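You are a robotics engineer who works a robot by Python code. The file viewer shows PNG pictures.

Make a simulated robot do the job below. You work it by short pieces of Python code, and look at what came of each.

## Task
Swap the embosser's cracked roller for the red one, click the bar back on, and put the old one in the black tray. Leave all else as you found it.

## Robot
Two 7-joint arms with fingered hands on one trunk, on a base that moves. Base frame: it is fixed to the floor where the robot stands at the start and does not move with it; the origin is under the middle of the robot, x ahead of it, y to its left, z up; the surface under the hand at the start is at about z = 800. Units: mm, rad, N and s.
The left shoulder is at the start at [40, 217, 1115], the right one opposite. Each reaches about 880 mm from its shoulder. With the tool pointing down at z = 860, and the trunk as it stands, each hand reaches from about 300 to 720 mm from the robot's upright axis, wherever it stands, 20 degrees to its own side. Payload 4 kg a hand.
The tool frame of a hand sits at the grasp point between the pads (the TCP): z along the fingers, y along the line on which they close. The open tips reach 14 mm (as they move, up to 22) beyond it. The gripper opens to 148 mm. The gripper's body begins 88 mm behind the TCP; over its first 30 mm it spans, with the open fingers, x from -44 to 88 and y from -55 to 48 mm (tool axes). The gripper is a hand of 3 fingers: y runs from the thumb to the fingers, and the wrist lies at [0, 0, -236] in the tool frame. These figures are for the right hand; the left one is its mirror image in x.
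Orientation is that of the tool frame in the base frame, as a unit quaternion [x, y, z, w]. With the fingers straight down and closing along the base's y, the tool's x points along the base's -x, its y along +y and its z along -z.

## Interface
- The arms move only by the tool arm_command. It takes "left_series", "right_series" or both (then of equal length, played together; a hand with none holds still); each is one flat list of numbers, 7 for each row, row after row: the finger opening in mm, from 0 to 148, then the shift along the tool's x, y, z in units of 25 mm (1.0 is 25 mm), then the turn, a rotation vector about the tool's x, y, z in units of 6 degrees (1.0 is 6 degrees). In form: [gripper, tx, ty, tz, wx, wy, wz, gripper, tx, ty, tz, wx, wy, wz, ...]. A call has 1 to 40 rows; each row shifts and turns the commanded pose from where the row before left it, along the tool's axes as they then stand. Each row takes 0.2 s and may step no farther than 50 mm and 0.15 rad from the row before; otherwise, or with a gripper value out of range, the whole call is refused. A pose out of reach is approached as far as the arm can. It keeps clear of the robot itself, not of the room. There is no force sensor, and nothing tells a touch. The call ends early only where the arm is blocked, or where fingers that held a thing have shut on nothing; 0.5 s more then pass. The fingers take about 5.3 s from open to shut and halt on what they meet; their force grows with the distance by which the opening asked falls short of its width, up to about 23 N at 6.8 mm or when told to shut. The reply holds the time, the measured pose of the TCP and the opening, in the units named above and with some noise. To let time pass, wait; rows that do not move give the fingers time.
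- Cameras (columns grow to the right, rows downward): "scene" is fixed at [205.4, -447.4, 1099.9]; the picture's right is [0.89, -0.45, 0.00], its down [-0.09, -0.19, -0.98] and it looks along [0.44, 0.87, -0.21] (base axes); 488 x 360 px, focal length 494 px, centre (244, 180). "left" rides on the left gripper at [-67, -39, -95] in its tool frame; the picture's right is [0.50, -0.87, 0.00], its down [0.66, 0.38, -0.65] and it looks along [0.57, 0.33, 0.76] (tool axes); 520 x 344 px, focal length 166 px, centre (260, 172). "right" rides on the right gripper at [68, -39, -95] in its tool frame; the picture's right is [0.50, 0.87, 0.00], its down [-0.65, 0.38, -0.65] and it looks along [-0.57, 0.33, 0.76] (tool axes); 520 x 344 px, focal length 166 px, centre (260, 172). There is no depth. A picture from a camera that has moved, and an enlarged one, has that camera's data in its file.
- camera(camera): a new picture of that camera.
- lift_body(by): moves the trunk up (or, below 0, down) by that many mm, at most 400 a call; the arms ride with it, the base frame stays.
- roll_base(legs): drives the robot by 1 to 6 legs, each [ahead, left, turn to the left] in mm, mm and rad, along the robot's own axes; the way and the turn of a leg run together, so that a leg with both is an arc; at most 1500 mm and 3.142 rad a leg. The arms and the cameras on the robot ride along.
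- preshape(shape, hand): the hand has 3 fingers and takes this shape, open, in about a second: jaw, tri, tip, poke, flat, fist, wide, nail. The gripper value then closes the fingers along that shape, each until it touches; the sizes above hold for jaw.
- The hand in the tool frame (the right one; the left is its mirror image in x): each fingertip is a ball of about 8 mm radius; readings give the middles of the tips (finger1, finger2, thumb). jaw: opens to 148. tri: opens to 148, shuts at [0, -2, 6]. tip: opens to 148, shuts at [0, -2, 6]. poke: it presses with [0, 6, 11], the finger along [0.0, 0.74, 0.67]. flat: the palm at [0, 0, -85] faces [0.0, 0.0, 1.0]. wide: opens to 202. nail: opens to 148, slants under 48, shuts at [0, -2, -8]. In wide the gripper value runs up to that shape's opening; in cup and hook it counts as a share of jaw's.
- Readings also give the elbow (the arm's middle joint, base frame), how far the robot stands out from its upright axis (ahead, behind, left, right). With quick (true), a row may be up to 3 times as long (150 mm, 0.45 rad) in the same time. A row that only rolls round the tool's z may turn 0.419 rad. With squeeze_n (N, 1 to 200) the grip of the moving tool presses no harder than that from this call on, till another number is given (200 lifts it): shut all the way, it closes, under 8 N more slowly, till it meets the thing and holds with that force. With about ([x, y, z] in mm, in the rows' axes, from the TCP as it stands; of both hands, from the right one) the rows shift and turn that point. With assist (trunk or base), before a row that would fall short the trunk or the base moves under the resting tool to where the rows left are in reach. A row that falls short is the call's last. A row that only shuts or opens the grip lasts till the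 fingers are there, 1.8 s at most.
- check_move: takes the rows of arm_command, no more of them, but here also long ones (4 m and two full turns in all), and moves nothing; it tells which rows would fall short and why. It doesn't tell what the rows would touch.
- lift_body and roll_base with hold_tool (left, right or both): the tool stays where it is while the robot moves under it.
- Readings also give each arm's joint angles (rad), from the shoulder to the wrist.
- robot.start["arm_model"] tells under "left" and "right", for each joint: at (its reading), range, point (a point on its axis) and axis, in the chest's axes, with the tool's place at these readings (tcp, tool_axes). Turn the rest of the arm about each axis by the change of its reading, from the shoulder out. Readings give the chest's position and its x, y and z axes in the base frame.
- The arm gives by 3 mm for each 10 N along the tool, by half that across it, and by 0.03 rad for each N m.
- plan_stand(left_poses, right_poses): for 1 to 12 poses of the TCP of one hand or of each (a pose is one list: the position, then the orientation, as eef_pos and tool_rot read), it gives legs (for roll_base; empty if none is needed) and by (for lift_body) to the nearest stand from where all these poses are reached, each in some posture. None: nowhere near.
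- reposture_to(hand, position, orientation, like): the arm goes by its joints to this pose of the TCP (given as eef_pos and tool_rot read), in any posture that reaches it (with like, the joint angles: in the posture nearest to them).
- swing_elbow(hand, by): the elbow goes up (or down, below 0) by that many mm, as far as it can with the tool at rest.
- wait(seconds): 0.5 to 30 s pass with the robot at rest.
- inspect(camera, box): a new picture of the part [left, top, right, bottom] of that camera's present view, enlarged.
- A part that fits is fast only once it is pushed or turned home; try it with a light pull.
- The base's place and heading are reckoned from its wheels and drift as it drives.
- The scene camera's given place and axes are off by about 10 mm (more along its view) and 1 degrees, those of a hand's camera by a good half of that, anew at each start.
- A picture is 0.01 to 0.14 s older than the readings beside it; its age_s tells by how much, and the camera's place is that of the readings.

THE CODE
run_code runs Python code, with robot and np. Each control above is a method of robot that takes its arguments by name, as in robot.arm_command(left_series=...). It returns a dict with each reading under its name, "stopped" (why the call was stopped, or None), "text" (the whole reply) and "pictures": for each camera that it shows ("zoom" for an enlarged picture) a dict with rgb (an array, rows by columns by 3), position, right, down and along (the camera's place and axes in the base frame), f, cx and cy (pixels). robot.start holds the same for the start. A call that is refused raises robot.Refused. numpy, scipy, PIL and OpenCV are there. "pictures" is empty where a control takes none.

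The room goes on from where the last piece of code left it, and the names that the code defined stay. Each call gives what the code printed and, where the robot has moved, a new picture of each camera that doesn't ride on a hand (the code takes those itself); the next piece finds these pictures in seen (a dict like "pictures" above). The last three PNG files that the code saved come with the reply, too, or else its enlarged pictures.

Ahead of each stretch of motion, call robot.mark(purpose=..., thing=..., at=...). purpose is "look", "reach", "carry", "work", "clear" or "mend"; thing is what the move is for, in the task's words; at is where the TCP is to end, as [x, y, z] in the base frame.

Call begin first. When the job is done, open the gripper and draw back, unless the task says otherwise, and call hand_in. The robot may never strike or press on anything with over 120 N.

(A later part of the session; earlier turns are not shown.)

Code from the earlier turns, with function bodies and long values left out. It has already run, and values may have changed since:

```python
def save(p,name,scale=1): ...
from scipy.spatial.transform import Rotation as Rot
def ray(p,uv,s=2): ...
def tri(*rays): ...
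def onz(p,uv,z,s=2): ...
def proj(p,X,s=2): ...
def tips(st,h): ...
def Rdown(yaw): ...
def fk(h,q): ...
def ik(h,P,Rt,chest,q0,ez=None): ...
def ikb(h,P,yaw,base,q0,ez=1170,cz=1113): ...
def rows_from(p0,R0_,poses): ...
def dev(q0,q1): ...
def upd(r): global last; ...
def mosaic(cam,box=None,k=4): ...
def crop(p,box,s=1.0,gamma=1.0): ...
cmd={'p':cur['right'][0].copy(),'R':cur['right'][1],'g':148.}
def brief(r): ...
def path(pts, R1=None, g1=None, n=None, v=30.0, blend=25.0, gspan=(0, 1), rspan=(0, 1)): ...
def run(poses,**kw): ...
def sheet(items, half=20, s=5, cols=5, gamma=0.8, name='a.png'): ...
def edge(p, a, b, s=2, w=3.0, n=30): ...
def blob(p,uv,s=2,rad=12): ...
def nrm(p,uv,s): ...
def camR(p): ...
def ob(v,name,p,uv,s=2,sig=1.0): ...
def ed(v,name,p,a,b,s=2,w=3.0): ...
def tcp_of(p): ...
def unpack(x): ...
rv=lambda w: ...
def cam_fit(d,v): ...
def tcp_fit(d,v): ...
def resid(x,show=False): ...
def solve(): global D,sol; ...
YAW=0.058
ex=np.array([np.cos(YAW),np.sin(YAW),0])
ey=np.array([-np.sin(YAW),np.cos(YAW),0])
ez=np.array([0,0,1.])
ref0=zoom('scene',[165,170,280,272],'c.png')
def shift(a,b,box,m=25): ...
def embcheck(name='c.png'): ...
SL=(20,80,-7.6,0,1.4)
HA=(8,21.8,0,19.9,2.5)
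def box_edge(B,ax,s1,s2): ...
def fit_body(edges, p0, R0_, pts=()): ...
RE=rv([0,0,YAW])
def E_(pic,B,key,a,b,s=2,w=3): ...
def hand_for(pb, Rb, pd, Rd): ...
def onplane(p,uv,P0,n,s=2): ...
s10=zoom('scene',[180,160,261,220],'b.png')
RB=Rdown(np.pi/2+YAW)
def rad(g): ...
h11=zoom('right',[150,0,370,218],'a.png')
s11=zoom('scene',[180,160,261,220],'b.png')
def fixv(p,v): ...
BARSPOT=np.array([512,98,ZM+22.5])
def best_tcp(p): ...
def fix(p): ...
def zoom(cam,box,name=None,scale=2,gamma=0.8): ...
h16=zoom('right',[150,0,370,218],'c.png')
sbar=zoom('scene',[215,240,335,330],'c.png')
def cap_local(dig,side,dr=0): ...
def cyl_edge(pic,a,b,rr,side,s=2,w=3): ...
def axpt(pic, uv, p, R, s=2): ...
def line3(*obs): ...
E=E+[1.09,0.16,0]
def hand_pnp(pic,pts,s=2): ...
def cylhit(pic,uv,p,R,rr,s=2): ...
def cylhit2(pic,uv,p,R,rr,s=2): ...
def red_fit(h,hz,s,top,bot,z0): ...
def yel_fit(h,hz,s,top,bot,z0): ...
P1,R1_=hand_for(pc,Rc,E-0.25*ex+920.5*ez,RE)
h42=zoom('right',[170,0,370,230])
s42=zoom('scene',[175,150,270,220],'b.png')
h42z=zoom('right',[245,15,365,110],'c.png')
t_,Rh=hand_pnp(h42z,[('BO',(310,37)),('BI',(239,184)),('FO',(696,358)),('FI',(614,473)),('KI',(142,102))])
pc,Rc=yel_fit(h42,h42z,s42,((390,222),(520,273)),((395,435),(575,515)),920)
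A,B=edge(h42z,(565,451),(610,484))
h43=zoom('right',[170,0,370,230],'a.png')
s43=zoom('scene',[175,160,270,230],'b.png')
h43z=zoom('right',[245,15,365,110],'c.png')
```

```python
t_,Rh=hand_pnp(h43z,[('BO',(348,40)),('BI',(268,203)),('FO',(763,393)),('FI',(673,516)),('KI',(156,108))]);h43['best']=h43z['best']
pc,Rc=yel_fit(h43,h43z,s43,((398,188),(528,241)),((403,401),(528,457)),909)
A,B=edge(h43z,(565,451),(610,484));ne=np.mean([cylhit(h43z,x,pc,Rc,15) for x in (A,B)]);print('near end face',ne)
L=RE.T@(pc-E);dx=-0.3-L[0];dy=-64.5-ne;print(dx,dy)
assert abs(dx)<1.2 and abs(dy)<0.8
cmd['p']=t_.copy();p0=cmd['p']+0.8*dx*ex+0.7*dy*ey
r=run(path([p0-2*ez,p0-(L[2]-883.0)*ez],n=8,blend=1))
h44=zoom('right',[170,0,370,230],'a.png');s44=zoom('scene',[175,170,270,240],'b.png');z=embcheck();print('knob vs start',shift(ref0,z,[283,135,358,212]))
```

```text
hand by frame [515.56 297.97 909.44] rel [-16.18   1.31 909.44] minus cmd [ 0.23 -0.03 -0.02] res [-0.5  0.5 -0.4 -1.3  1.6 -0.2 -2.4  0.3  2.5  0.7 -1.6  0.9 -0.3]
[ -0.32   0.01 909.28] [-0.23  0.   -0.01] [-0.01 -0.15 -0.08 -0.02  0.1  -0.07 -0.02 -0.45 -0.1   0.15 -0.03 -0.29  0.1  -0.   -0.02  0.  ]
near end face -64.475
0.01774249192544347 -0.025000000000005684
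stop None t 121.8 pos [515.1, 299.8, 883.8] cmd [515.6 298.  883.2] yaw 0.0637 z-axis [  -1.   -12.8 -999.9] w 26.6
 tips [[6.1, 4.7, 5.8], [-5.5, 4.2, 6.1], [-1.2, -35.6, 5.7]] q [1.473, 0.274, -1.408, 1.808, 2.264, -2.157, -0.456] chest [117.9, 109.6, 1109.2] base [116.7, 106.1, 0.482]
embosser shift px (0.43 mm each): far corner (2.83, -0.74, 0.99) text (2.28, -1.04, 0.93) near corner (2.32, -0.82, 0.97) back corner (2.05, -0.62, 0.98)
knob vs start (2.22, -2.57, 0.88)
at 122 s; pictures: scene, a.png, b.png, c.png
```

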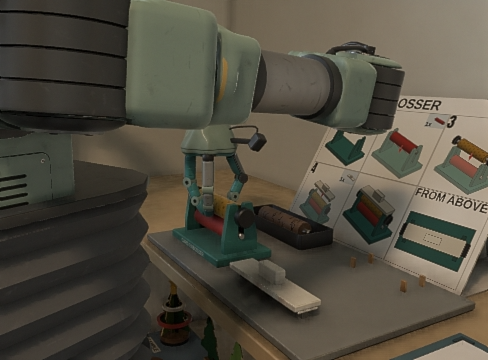

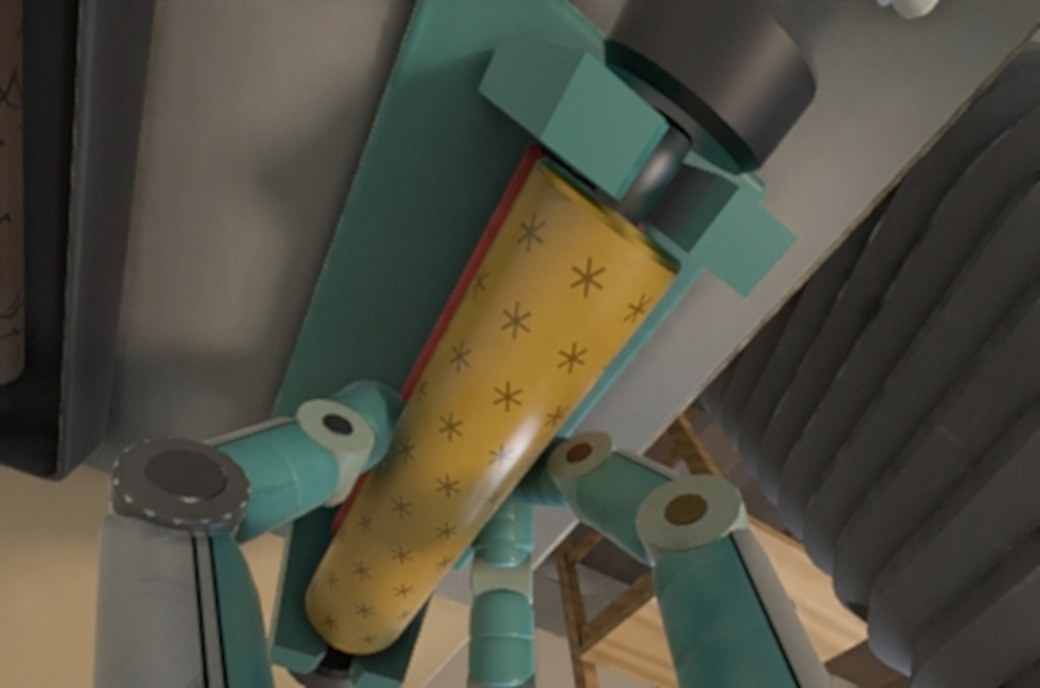

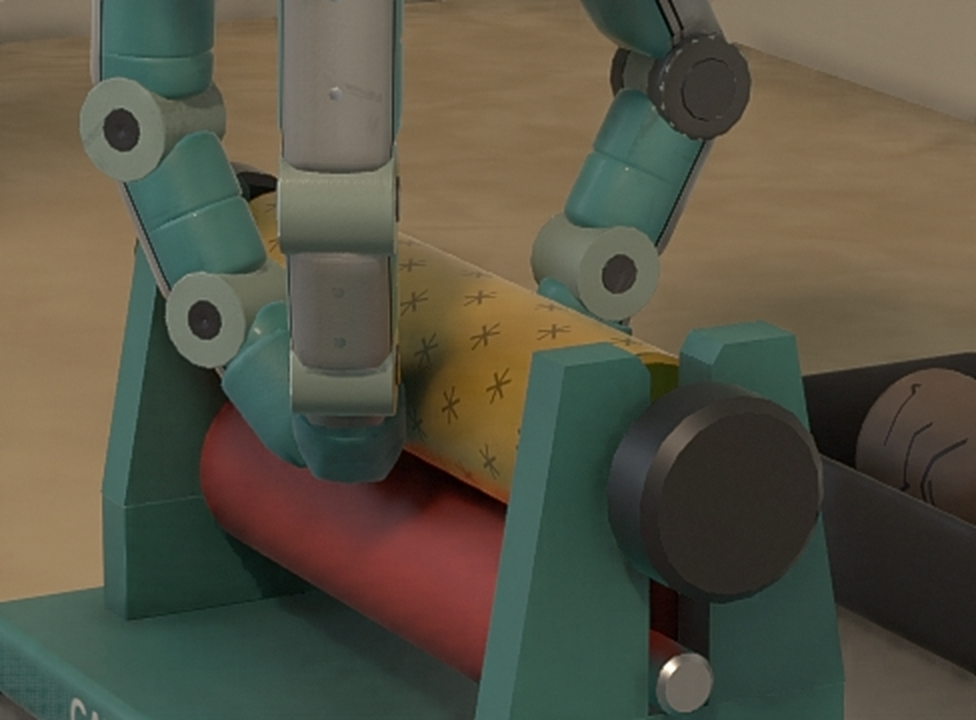

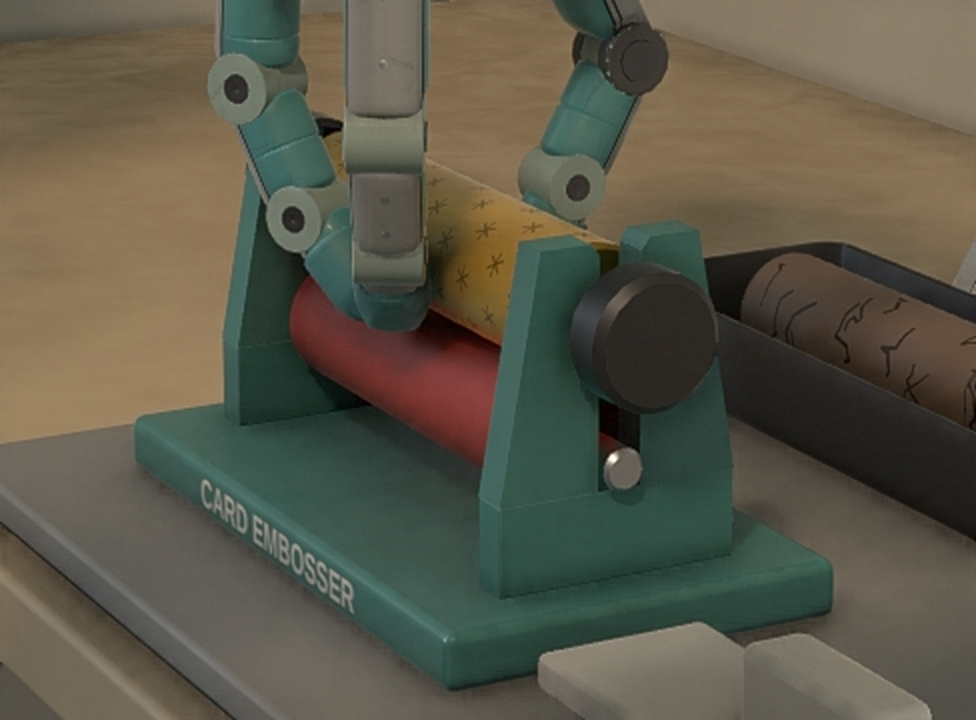

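```python
eds=[E_(h16,SL,('y',-1,-1),(285,270),(595,432)),E_(h16,SL,('x',-1,1),(258,283),(227,415)),E_(h16,SL,('y',1,1),(235,429),(280,447)),E_(h16,SL,('y',1,1),(615,581),(695,612)),E_(h16,SL,('x',1,1),(710,610),(762,571)),
E_(sbar,SL,('y',-1,-1),(260,312),(630,571)),E_(sbar,SL,('y',1,1),(580,310),(842,474)),E_(sbar,SL,('x',1,1),(135,178),(298,146)),E_(sbar,SL,('z',1,-1),(854,488),(854,512)),E_(sbar,SL,('z',-1,1),(123,190),(124,212))]
pb,Rb_,res=fit_body(eds,BARSPOT,RE);print(pb,np.degrees(Rot.from_matrix(RE.T@Rb_).as_rotvec()),res)
print('bar moved',shift(sbar,zoom('scene',[215,240,335,330]),[310,230,432,320]))
yb=np.arctan2(-Rb_[0,1],Rb_[1,1]);RB2=Rdown(np.pi/2+yb);eyb=np.array([-np.sin(yb),np.cos(yb),0])
Pg=pb-12*eyb+18*ez;print(Pg,yb)
robot.mark(purpose='clear',thing='yellow roller',at=list(cmd['p']+7*ex+60*ez))
p0=cmd['p'].copy()
r=run([(p0+dx*ex-0.7*ez,cmd['R'],g) for dx,g in ((1,31),(3,36),(5,41),(6.5,46),(7.5,51),(7.5,56),(7.5,61),(7.5,66))])
robot.mark(purpose='reach',thing='bar',at=list(Pg))
p0=cmd['p'].copy()
ps=path([[p0[0],p0[1],950],[Pg[0],Pg[1],945],Pg],RB2,50,n=24,blend=35,gspan=(0.35,0.75),rspan=(0.14,0.92))
r=run(ps)
h45=zoom('right',[150,0,370,218],'a.png');s45=zoom('scene',[215,240,335,330],'b.png');z=embcheck();print(tcp_of(h45)[0])
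```

```text
[513.61  89.75 834.86] [-0.7   2.77 -0.7 ] [-0.02  0.3  -0.3  -0.26 -0.32 -0.32 -0.26 -0.2  -0.59 -1.75 -0.21  0.01  1.04  0.64  0.38  2.03  0.07  0.16 -0.04 -0.2 ]
bar moved (0.75, -0.13, 1.0)
[514.16  77.77 852.86] 0.04604521117703502
stop None t 123.9 pos [522.2, 297.9, 880.1] cmd [523.1 298.4 882.5] yaw 0.0637 z-axis [   0.5  -14.1 -999.9] w 65.6
 tips [[35.3, 20.5, 6.4], [-35.0, 20.4, 5.9], [1.0, -41.1, 6.4]] q [1.45, 0.281, -1.389, 1.796, 2.255, -2.183, -0.463] chest [117.6, 110.4, 1113.8] base [116.6, 106.1, 0.482]
stop None t 129.6 pos [510.4, 77.2, 851.9] cmd [514.2  77.8 852.9] yaw -1.5288 z-axis [   -2.    -2. -1000.] w 49.4
 tips [[28.3, 17.7, 5.8], [-28.4, 17.2, 6.0], [-0.7, -33.1, 6.0]] q [1.621, 0.899, -1.737, 2.412, 2.04, -1.763, 0.925] chest [116.7, 107.8, 1114.2] base [116.7, 106.1, 0.482]
embosser shift px (0.43 mm each): far corner (2.76, -0.72, 0.99) text (2.18, -0.96, 0.95) near corner (2.27, -0.84, 0.98) back corner (2.09, -0.73, 0.98)
[512.04  77.49 852.61]
at 130 s; pictures: scene, a.png, b.png, c.png
```

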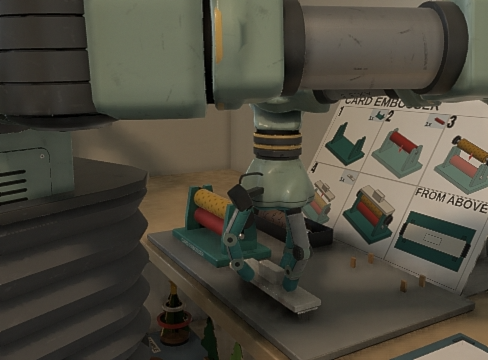

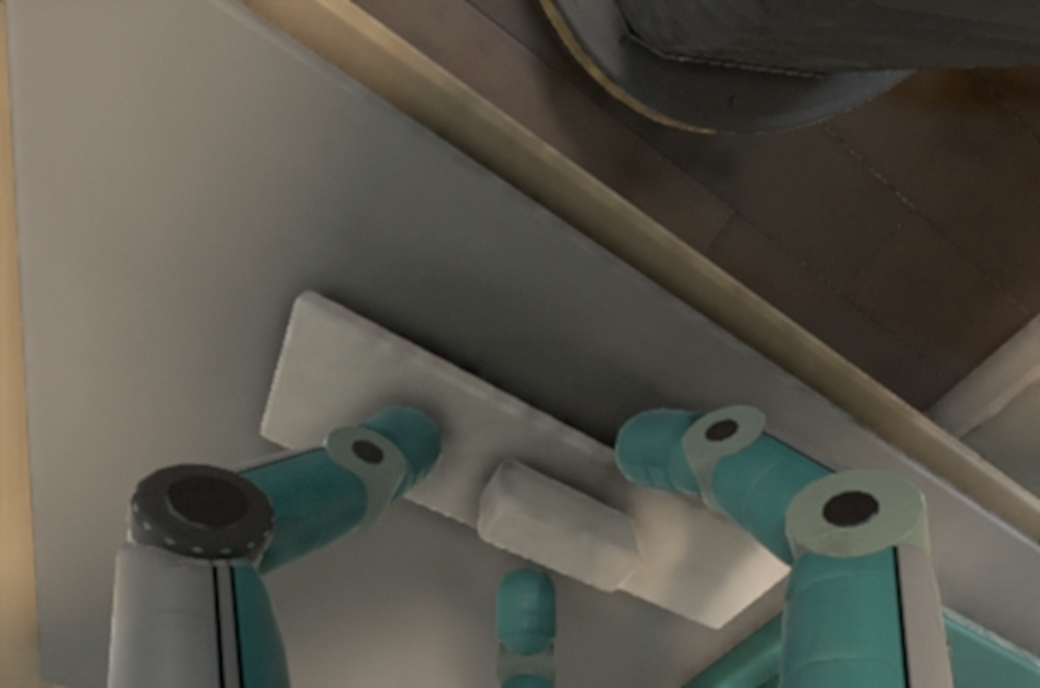

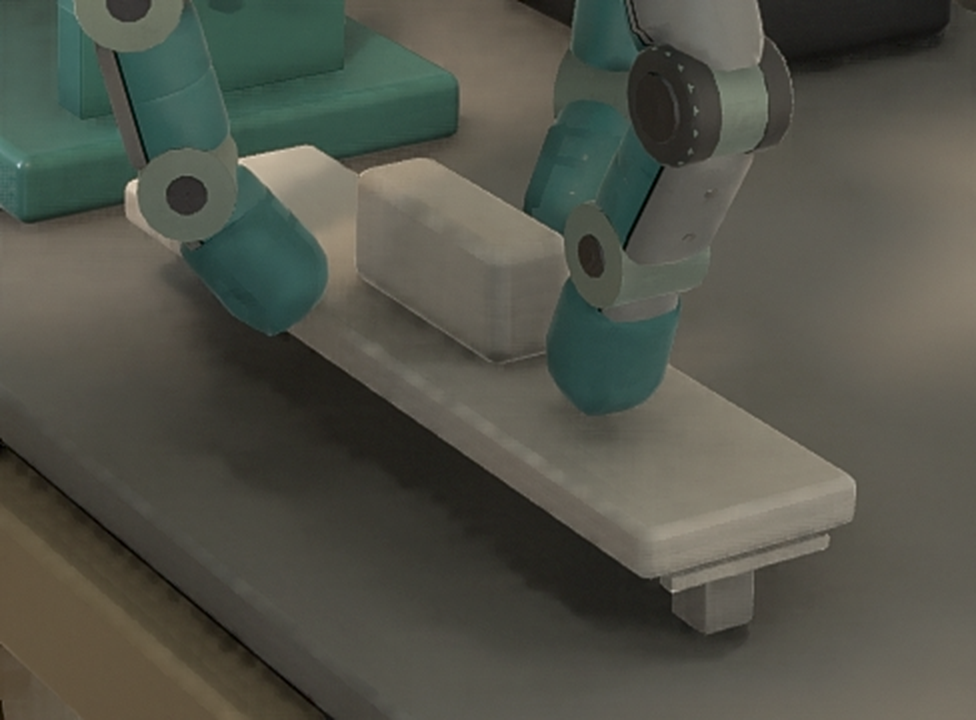

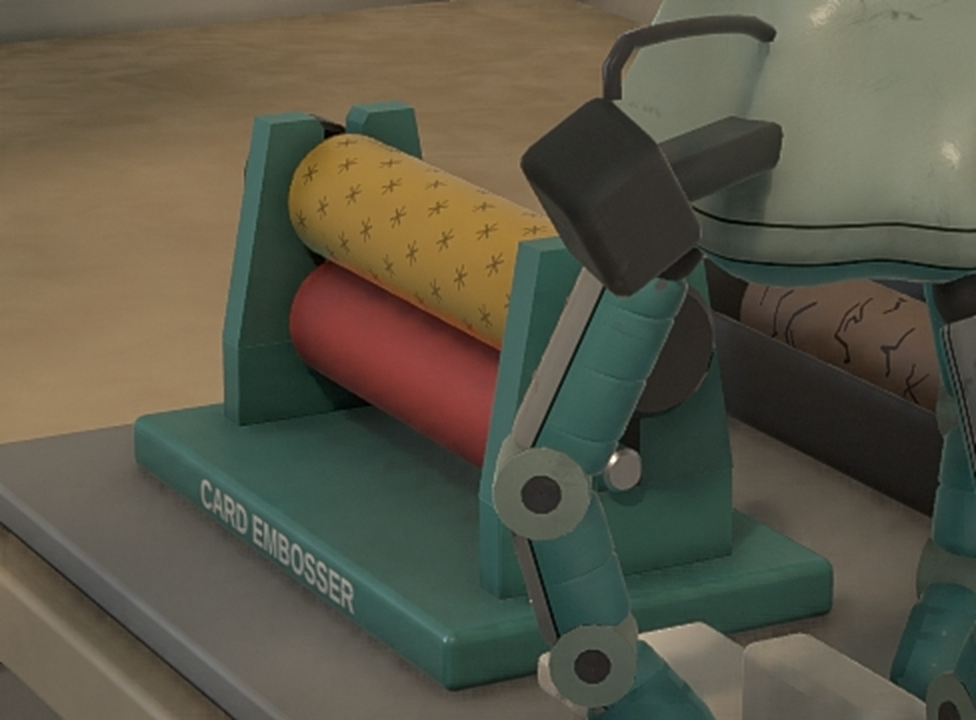

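```python
cmd['p']=np.array([511.8,77.4,852.4]);h45['best']=best_tcp(h45)
eds=[E_(h45,SL,('y',-1,-1),(320,294),(610,443)),E_(h45,SL,('x',-1,1),(293,305),(261,424)),E_(h45,SL,('y',1,1),(410,498),(470,525)),E_(h45,SL,('y',1,1),(630,593),(708,626)),E_(h45,SL,('x',1,1),(724,624),(783,577)),
E_(s45,SL,('y',-1,-1),(300,340),(630,571)),E_(s45,SL,('y',1,1),(680,371),(845,474)),E_(s45,SL,('x',1,1),(245,157),(298,146)),E_(s45,SL,('z',1,-1),(856,488),(856,512)),E_(s45,SL,('z',-1,1),(125,190),(125,210)),E_(s45,HA,('z',-1,1),(357,200),(357,262))]
pb,Rb_,res=fit_body(eds,pb,RE);print(pb,np.degrees(Rot.from_matrix(RE.T@Rb_).as_rotvec()),res)
t_,Rh=h45['best'];print('tips in bar frame',(t_+np.array(last['right_fingertips'])@Rh.T-pb)@Rb_)
print('yellow vs start',shift(ref0,z,[150,95,240,150]))
```

```text
[514.06  90.04 834.81] [-0.58  1.87 -0.5 ] [ 0.15  0.47 -0.34 -0.38 -0.4  -0.35 -0.52 -0.51 -0.15 -1.04 -0.29 -0.02  0.61  0.44  1.18  1.54  0.08 -0.05 -0.18 -0.28 -0.27 -0.4 ]
tips in bar frame [[-31.76   5.19  10.76]
 [ 24.91   4.41  12.34]
 [ -3.   -45.75  10.99]]
yellow vs start (0.9, -0.56, 0.67)
at 130 s; pictures: none, as the robot has not moved
```

```python
P=cmd['p']+2.2*ex+0.3*ey
r=run([(cmd['p']+1.2*ex,RB2,44),(P,RB2,38),(P,RB2,31),(P,RB2,0)],squeeze_n=9)
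h46=zoom('right',[150,0,370,218],'a.png');s46=zoom('scene',[215,240,335,330],'b.png')
```

```text
stop None t 131.8 pos [513.6, 76.1, 852.1] cmd [514.   77.8 852.4] yaw -1.5288 z-axis [   -2.    -2. -1000.] w 15.8
 tips [[13.6, 7.1, 4.8], [-13.4, 7.0, 5.4], [0.1, -13.7, 5.0]] q [1.618, 0.904, -1.737, 2.405, 2.039, -1.763, 0.915] chest [116.7, 107.8, 1114.2] base [116.7, 106.1, 0.482]
at 132 s; pictures: scene, a.png, b.png
```

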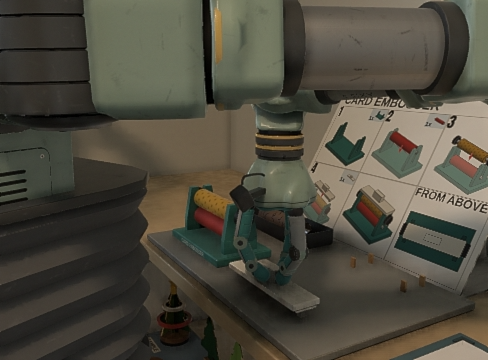

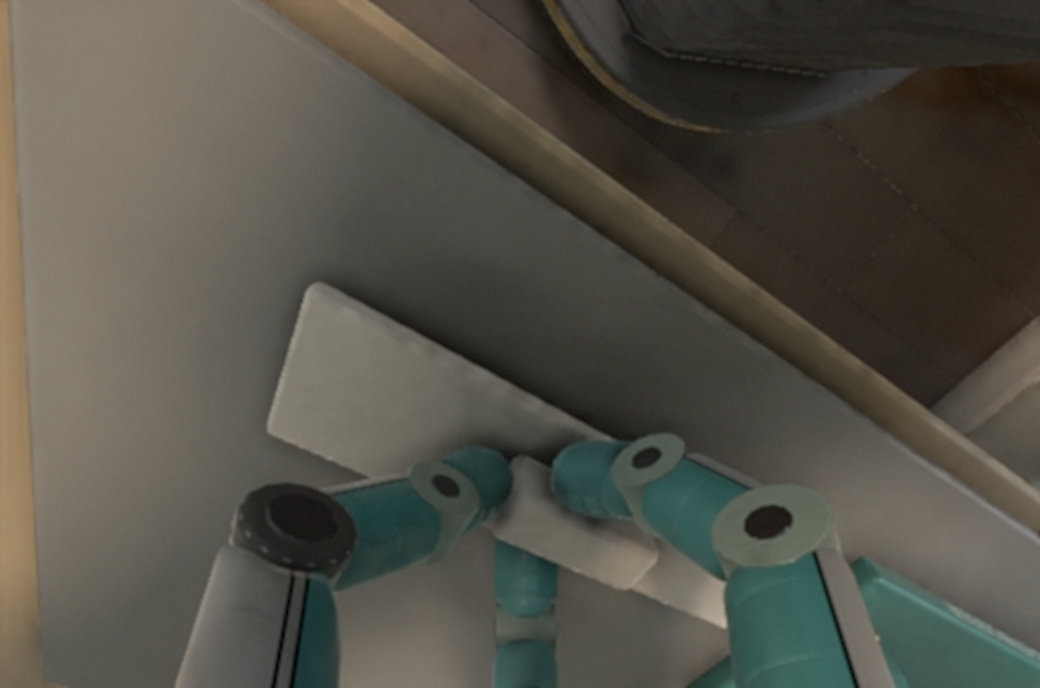

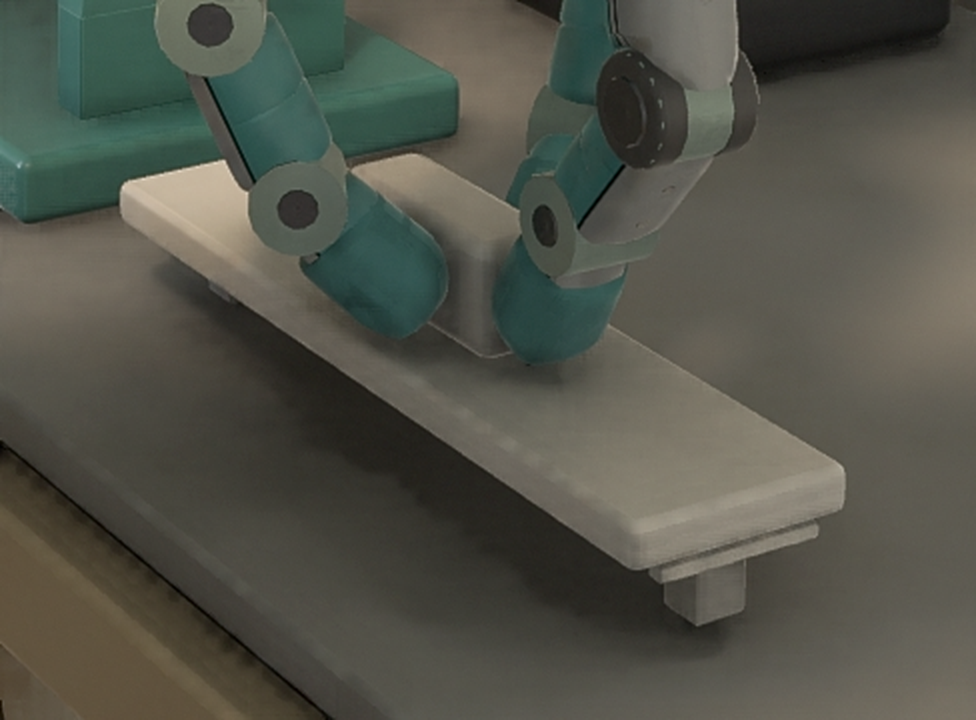

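```python
Pi=E-0.2*ex-14.5*ey+948*ez;p0=cmd['p'].copy()
robot.mark(purpose='carry',thing='bar',at=list(Pi-20*ez))
r=run(path([[p0[0],p0[1],966],[Pi[0],Pi[1],966],Pi],RB,n=19,blend=33,rspan=(0.2,0.8)))
h47=zoom('right',[150,0,370,218],'a.png');s47=zoom('scene',[180,160,261,220],'b.png');h47z=zoom('right',[150,20,270,150],'c.png');print(tcp_of(h47)[0])
```

```text
stop None t 136.6 pos [533.9, 281.4, 947.3] cmd [532.4 283.1 948. ] yaw -1.5168 z-axis [   -2.     -0.1 -1000. ] w 15.8
 tips [[13.7, 8.0, 6.0], [-13.6, 8.6, 5.7], [0.1, -13.7, 5.0]] q [1.812, 0.342, -1.665, 1.803, 2.358, -1.822, 0.874] chest [117.2, 110.0, 1114.7] base [116.7, 106.1, 0.482]
[533.06 281.89 946.67]
at 137 s; pictures: scene, a.png, b.png, c.png
```

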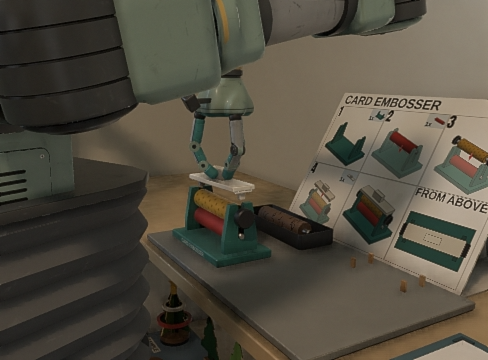

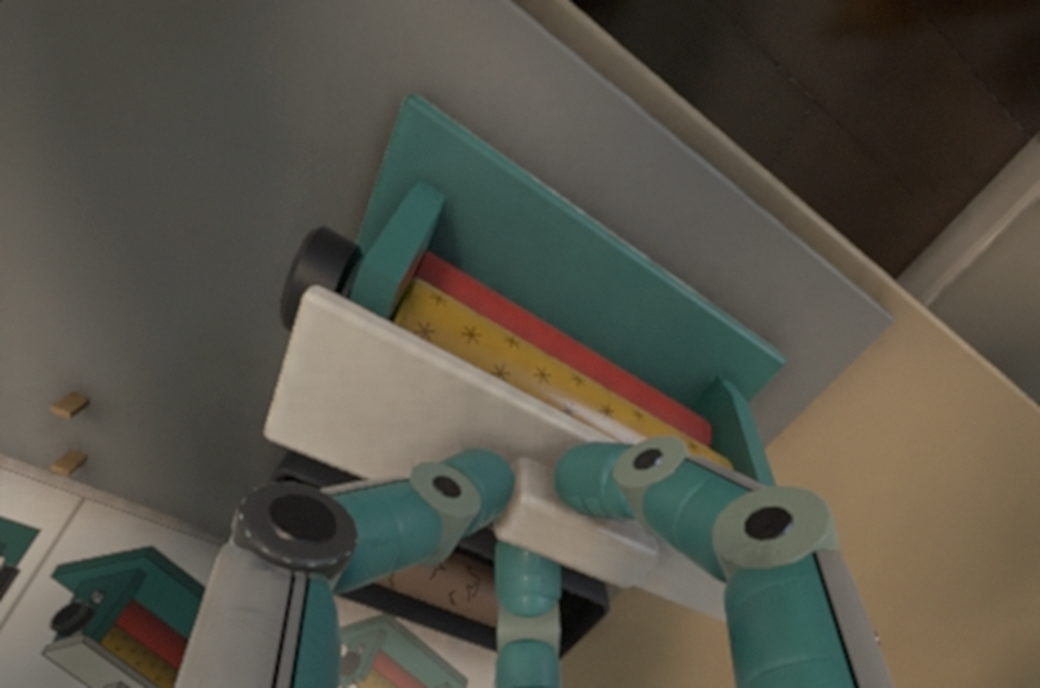

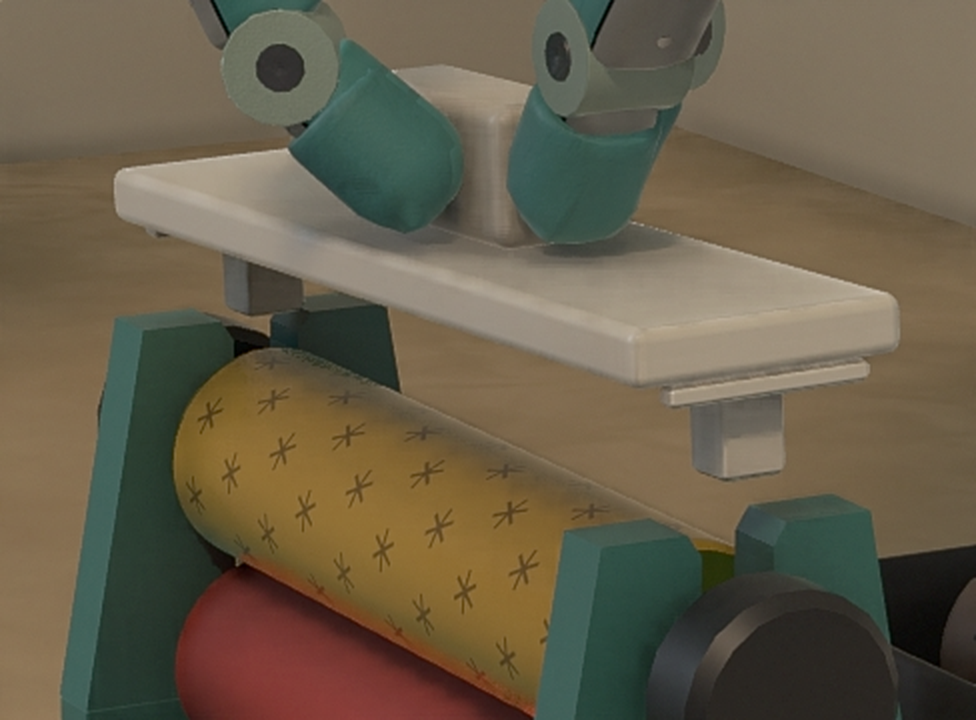

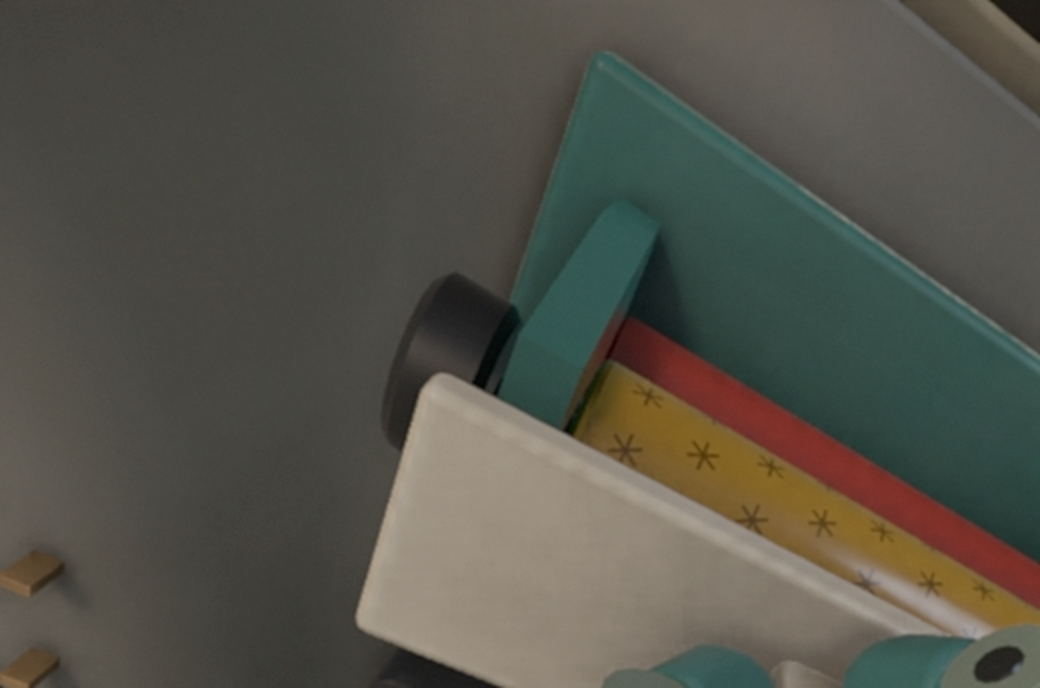

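```python
t_,Rh=hand_pnp(h47z,[('FO',(522,335)),('FI',(582,370)),((-29.7,-75,846.5),(613,202)),((-29.7,-65.5,846.5),(659,226))]);h47['best']=h47z['best']
def bar_fit(h,hz,s,du=(0,0),dv=(0,0),z0=930):
    # du, dv: shift of the far and the near end in the scene picture
    F=lambda p,t:(p[0]+du[0]+(du[1]-du[0])*t,p[1]+dv[0]+(dv[1]-dv[0])*t)
    eds=[E_(hz,SL,('y',-1,-1),(455,376),(930,620)),E_(hz,SL,('x',-1,1),(418,395),(358,610)),E_(hz,SL,('y',1,1),(370,635),(490,682)),E_(h,SL,('y',1,1),(642,588),(718,617)),
    E_(s,SL,('y',-1,-1),F((175,238),.1),F((620,382),1),w=4),E_(s,SL,('y',1,1),F((640,223),.5),F((885,290),1),w=4),E_(s,SL,('x',1,1),F((128,168),0),F((280,150),0),w=4),E_(s,SL,('z',1,-1),F((900,305),1),F((900,338),1),w=4),E_(s,SL,('z',-1,1),F((114,180),0),F((114,206),0),w=4)]
    pb,Rb_,res=fit_body(eds,E+z0*ez,RE);print('bar',RE.T@(pb-E),np.degrees(Rot.from_matrix(RE.T@Rb_).as_rotvec()),res)
    for s_ in (-70,70): print('  tongue',RE.T@(pb+Rb_@[0,s_,-22.5]-E))
    return pb,Rb_
pb,Rb_=bar_fit(h47,h47z,s47)
yb_=(RE.T@(pb-E))[1]
for nm,uvs,y in (('near tongue',((724,481),(785,472)),-74.6+yb_),('near slot',((702,560),(774,550)),-75),('far tongue',((248,316),(303,308)),66+yb_),('far slot',((234,335),(301,328)),65.5)): print(nm,[RE.T@(onplane(s47,uv,E+y*ey,ey)-E) for uv in uvs])
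# the same fit on the earlier pictures of the bar lying in its slots
Ek=E.copy();E=Ek-[1.09,0.16,0]
h11=dict(h11);h11['best']=(np.array([530.6,286.1,929.4]),RB.as_matrix())
eds=[E_(h11,SL,('y',-1,-1),(320,274),(605,434)),E_(h11,SL,('x',-1,1),(292,284),(255,410)),E_(h11,SL,('y',1,1),(264,425),(305,445)),E_(h11,SL,('y',1,1),(630,589),(712,623)),
E_(s11,SL,('y',-1,-1),(115,308),(595,541)),E_(s11,SL,('y',1,1),(680,376),(860,448)),E_(s11,SL,('z',1,-1),(874,462),(874,497)),E_(s11,SL,('z',-1,1),(97,265),(98,292))]
p_,R_,res=fit_body(eds,E+912*ez,RE);print('ref bar',RE.T@(p_-E),np.degrees(Rot.from_matrix(RE.T@R_).as_rotvec()),res)
print([proj(fix(h11),E+RE@np.array(L)) for L in ((-29.7,-75,846.5),(-29.7,-65.5,846.5))]);E=Ek
```

```text
hand by frame [535.2  282.26 944.2 ] rel [  2.52 -15.52 944.2 ] minus cmd [ 2.77 -0.86 -3.8 ] res [ 0.1 -2.1  0.   1.3 -2.2  1.9 -2.  -2.2  1.  -2.1  4. ]
bar [  0.89  -0.41 929.13] [-2.86  0.61  0.03] [-0.69 -0.66  0.04  0.01 -0.15 -0.29 -0.37 -0.31  0.13  0.07  0.36 -0.02 -0.12  0.65 -0.21 -0.04 -0.2  -0.1 ]
  tongue [  0.71 -71.44 910.15]
  tongue [  0.6   68.38 903.17]
near tongue [array([ -2.46, -75.01, 909.94]), array([  6.55, -75.01, 910.05])]
near slot [array([ -5.62, -75.  , 899.91]), array([  5.01, -75.  , 899.89])]
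far tongue [array([ -3.38,  65.59, 903.88]), array([  5.62,  65.59, 904.15])]
far slot [array([ -5.73,  65.5 , 901.27]), array([  5.21,  65.5 , 901.17])]
ref bar [ -1.    -0.14 912.26] [-0.3   1.21 -0.42] [-0.24 -0.18 -0.04 -0.   -0.23 -0.28 -0.18 -0.08 -0.07  0.18  0.15  0.33 -0.04  0.08 -0.01 -0.03]
[array([390.24, 195.85]), array([420.02, 214.78])]
at 137 s; pictures: none, as the robot has not moved
```

```python
t_,Rh=hand_pnp(h47z,[('FO',(522,335)),('FI',(582,370)),((-29.7,-75,826),(625,200)),((-29.7,-65.5,826),(659,225))]);h47['best']=h47z['best']
print(proj(fix(h47),E+RE@np.array([-29.7,65.8,826])))
pb,Rb_=bar_fit(h47,h47z,s47)
Ek=E.copy();E=Ek-[1.09,0.16,0]
for nm,uvs,y in (('ref near tongue',((697,575),(757,565)),-74.6),):print(nm,[RE.T@(onplane(s10,uv,E+y*ey,ey)-E) for uv in uvs])
E=Ek
```

```text
hand by frame [533.31 282.58 947.77] rel [  0.64 -15.09 947.77] minus cmd [ 0.88 -0.54 -0.23] res [-0.6  0.1  0.1  0.6  0.5  0.3  0.1 -2.4 -0.9  1.2  0.1]
[716.87 375.  ]
bar [  0.89  -0.58 929.31] [-2.81 -0.1   0.08] [-0.23 -0.16  0.16  0.06  0.24  0.07 -0.1  -0.08  0.13  0.   -0.02 -0.36 -0.1   0.36 -0.36 -0.23 -0.15 -0.01]
  tongue [  1.03 -71.6  910.27]
  tongue [  0.83  68.23 903.4 ]
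ref near tongue [array([ -5.07, -74.6 , 897.93]), array([  3.78, -74.6 , 898.12])]
at 137 s; pictures: none, as the robot has not moved
```

```python
cmd['p']=t_.copy()
P1,R1_=hand_for(pb,Rb_,E-0.7*ex-0.1*ey+926.5*ez,rv([0,0,YAW-0.003]))
r=run(path([P1],R1_,n=4))
h48=zoom('right',[150,0,370,218],'a.png');s48=zoom('scene',[180,160,261,220],'b.png');h48z=zoom('right',[150,20,270,150],'c.png')
```

```text
stop None t 138.0 pos [532.9, 281.1, 943.9] cmd [531.7 282.1 944.2] yaw -1.5188 z-axis [  -5.3   49.9 -998.7] w 15.7
 tips [[14.4, 8.1, 5.6], [-13.0, 8.0, 5.2], [0.1, -13.7, 5.0]] q [1.789, 0.375, -1.641, 1.848, 2.306, -1.784, 0.873] chest [117.2, 109.9, 1114.7] base [116.7, 106.1, 0.482]
at 138 s; pictures: scene, a.png, b.png, c.png
```

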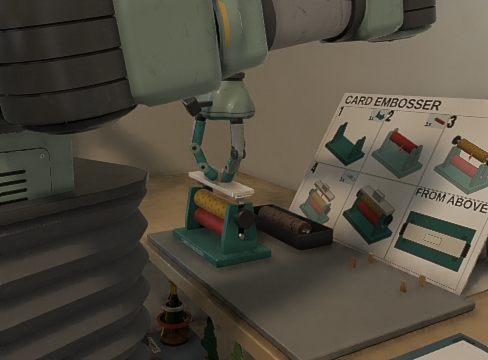

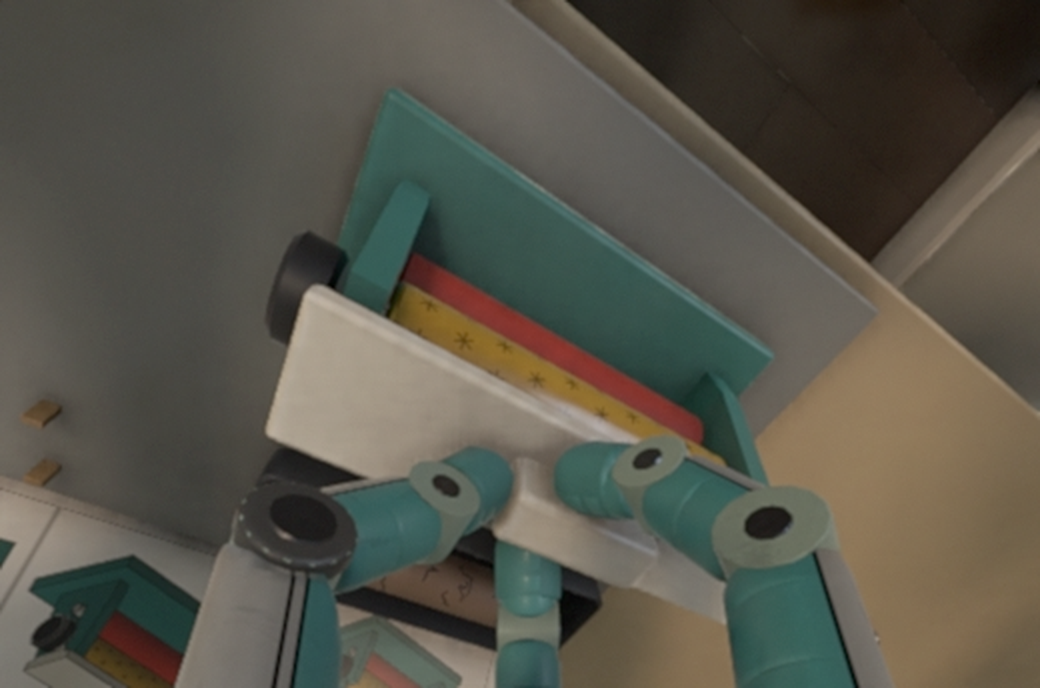

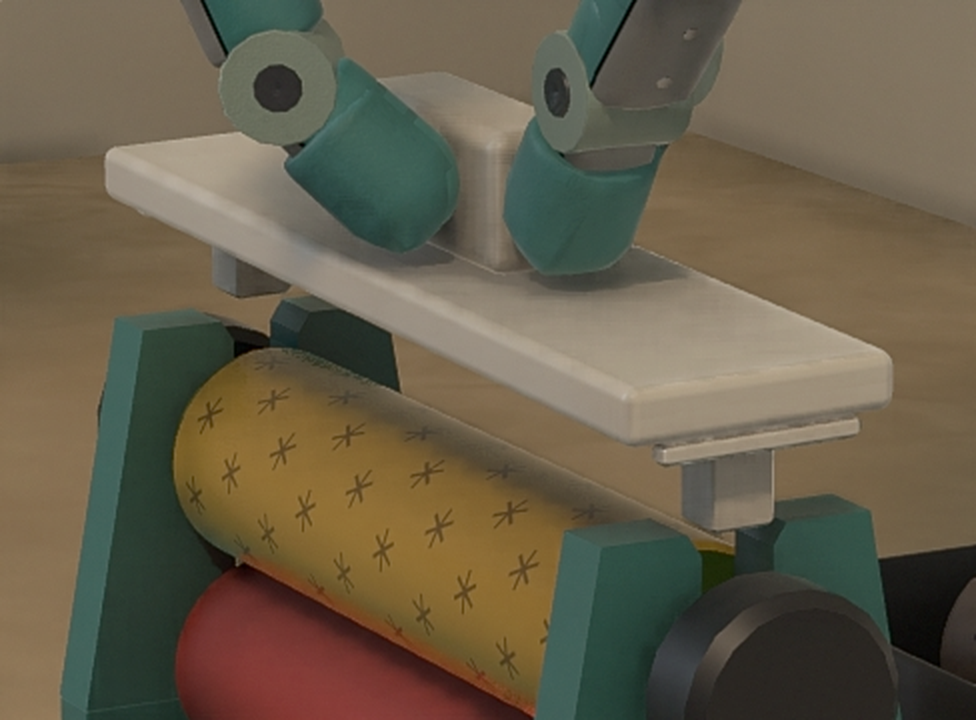

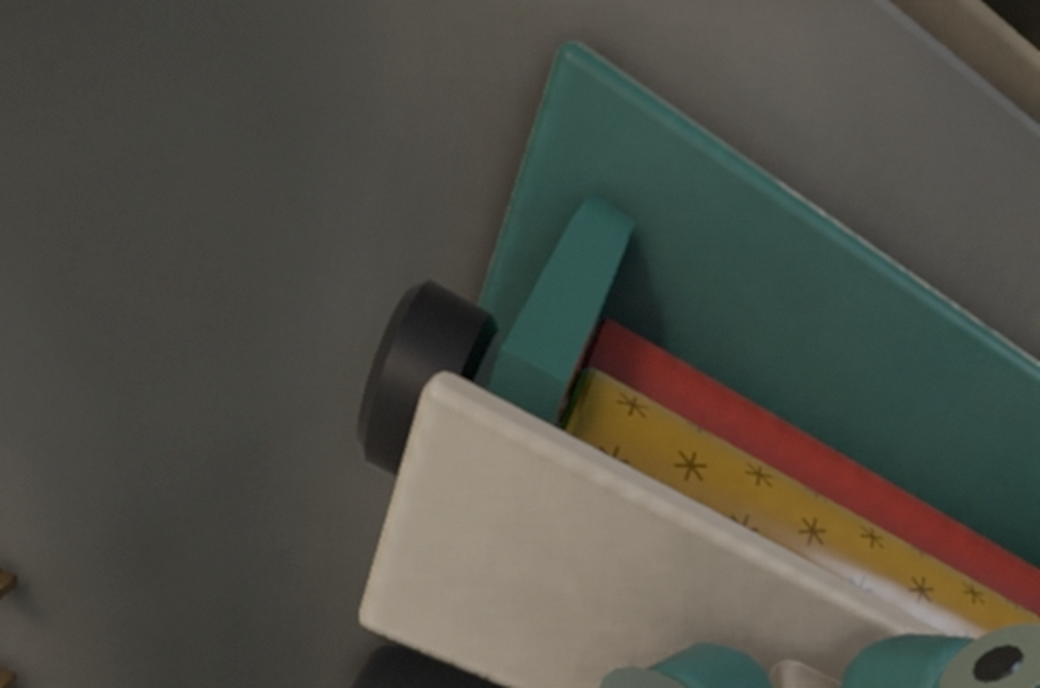

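```python
t_,Rh=hand_pnp(h48z,[('FO',(500,349)),('FI',(562,384)),((-29.7,-75,826),(598,196)),((-29.7,-65.5,826),(634,221))]);h48['best']=h48z['best']
pb,Rb_=bar_fit(h48,h48z,s48,(-9,-8),(-22,57),926)
yb_=(RE.T@(pb-E))[1]
for nm,uvs,y in (('near tongue',((715,532),(774,522)),-74.6+yb_),('far tongue',((238,298),(292,291)),66+yb_)): print(nm,[RE.T@(onplane(s48,uv,E+y*ey,ey)-E) for uv in uvs])
```

```text
hand by frame [532.45 281.89 943.86] rel [ -0.25 -15.73 943.86] minus cmd [ 0.75 -0.19 -0.37] res [-1.4 -0.2  0.2  1.   0.5  1.4  0.1 -3.5 -1.   0.1  0.2]
bar [ -0.25  -0.42 927.06] [1.09 0.09 0.22] [-0.16 -0.07  0.   -0.05 -0.09 -0.01 -0.27 -0.44  0.11  0.01  0.2  -0.05 -0.04  0.56 -0.1  -0.02 -0.21 -0.28]
  tongue [ -0.02 -69.98 903.23]
  tongue [ -0.55  69.99 905.9 ]
near tongue [array([ -3.75, -75.02, 903.38]), array([  4.97, -75.02, 903.62])]
far tongue [array([ -4.98,  65.58, 906.77]), array([  3.83,  65.58, 906.92])]
at 138 s; pictures: none, as the robot has not moved
```

```python
cmd['p']=t_.copy()
P1,R1_=hand_for(pb,Rb_,E-0.55*ex-0.1*ey+926*ez,RE@rv(np.radians([0.2,0.2,-0.2])))
r=run(path([P1,P1-13.5*ez],R1_,n=8,blend=0.5,rspan=(0,0.12)))
h49=zoom('right',[150,0,370,218],'a.png');s49=zoom('scene',[180,160,261,220],'b.png');z=embcheck()
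def seat(z): print('bar vs first seat (frame itself moved +2.3,-0.8 px): near',shift(ref0,z,[262,95,355,128]),'far',shift(ref0,z,[115,36,145,58]))
seat(z);print(shift(h48,h49,[125,135,180,225]))
```

```text
stop None t 140.0 pos [531.5, 282.2, 929.9] cmd [532.  282.5 929.5] yaw -1.5308 z-axis [  -0.6   32.  -999.5] w 15.4
 tips [[14.4, 8.1, 5.6], [-13.2, 7.8, 5.9], [0.1, -13.7, 5.0]] q [1.77, 0.365, -1.658, 1.848, 2.279, -1.773, 0.888] chest [117.3, 110.1, 1114.7] base [116.7, 106.1, 0.482]
embosser shift px (0.43 mm each): far corner (2.09, -0.2, 0.99) text (2.05, -0.61, 0.92) near corner (2.43, -0.41, 0.97) back corner (2.0, -0.22, 0.99)
bar vs first seat (frame itself moved +2.3,-0.8 px): near (1.77, -1.88, 0.96) far (2.6, -5.81, 0.96)
(0.67, -0.1, 0.97)
at 140 s; pictures: scene, a.png, b.png, c.png
```

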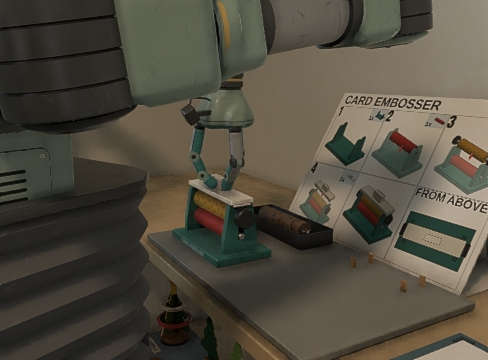

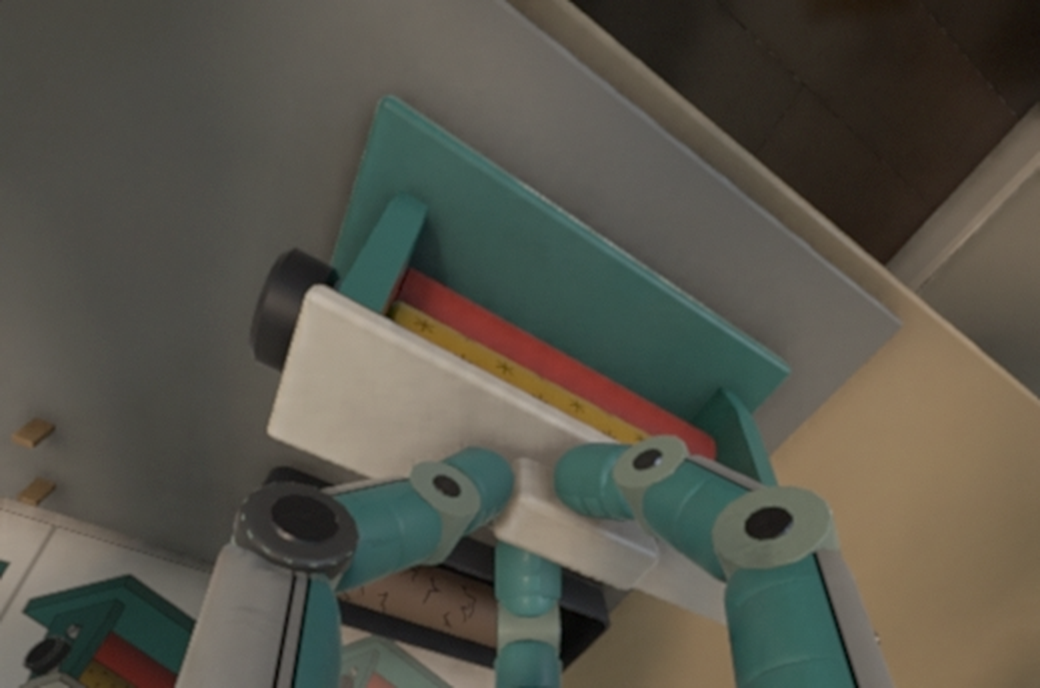

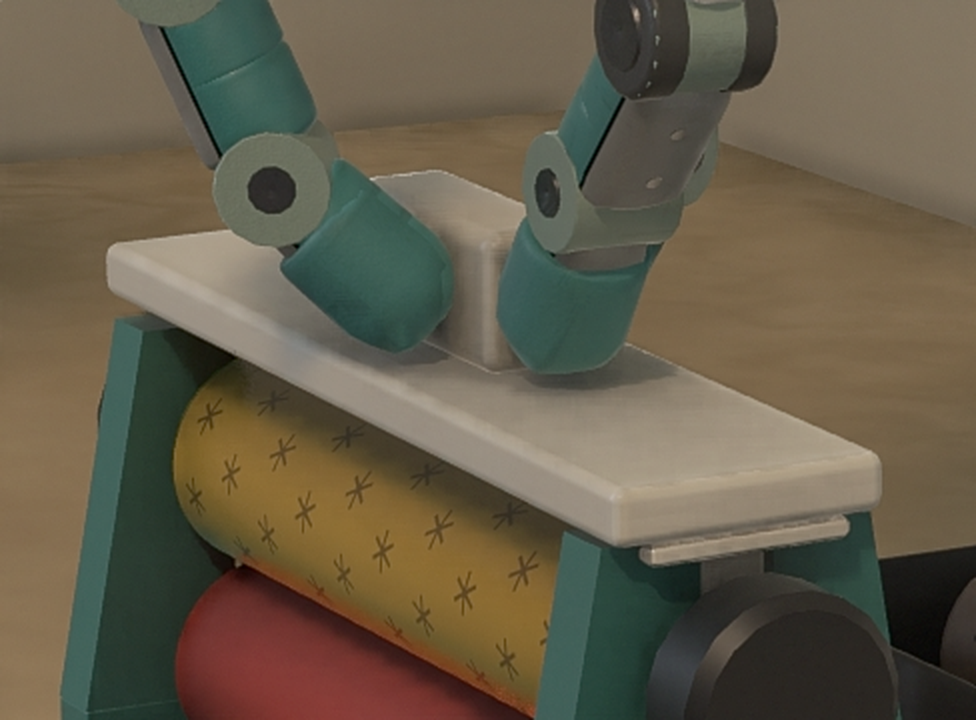

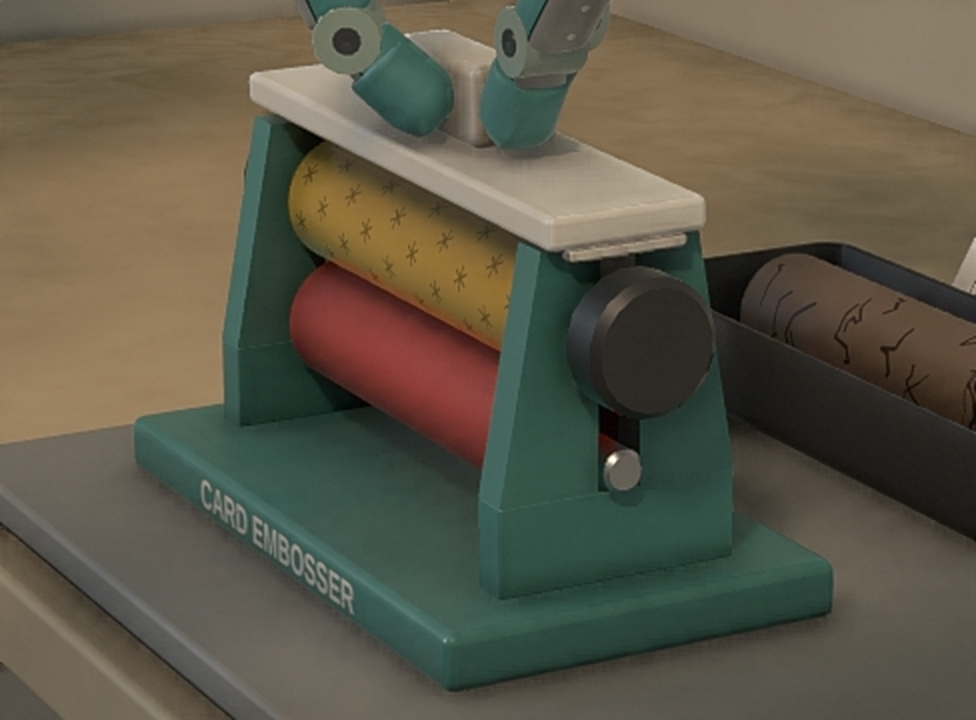

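```python
PB0=cmd['p'].copy()
Rp=Rot.from_rotvec(ex*np.radians(-0.9))*cmd['R']
robot.mark(purpose='work',thing='bar',at=list(PB0-8*ez))
r=run(path([PB0+0.4*ey-8*ez],Rp,n=6,rspan=(0,0.3)))
h50=zoom('right',[150,0,370,218],'a.png');s50=zoom('scene',[180,160,261,220],'b.png');z=embcheck();seat(z);print(tcp_of(h50)[0])
```

```text
stop None t 141.3 pos [532.5, 283.1, 927.2] cmd [532.  282.9 921.5] yaw -1.5308 z-axis [  -2.3   16.  -999.9] w 15.8
 tips [[13.0, 8.3, 5.4], [-13.3, 8.1, 4.3], [0.1, -13.7, 5.0]] q [1.768, 0.351, -1.67, 1.829, 2.286, -1.782, 0.885] chest [115.7, 108.6, 1114.0] base [116.7, 106.1, 0.482]
embosser shift px (0.43 mm each): far corner (1.85, -0.47, 0.98) text (2.03, -0.77, 0.97) near corner (2.12, -0.67, 0.98) back corner (1.81, -0.43, 0.99)
bar vs first seat (frame itself moved +2.3,-0.8 px): near (1.38, -0.22, 0.97) far (3.07, -0.6, 0.97)
[532.42 282.96 927.94]
at 141 s; pictures: scene, a.png, b.png, c.png
```

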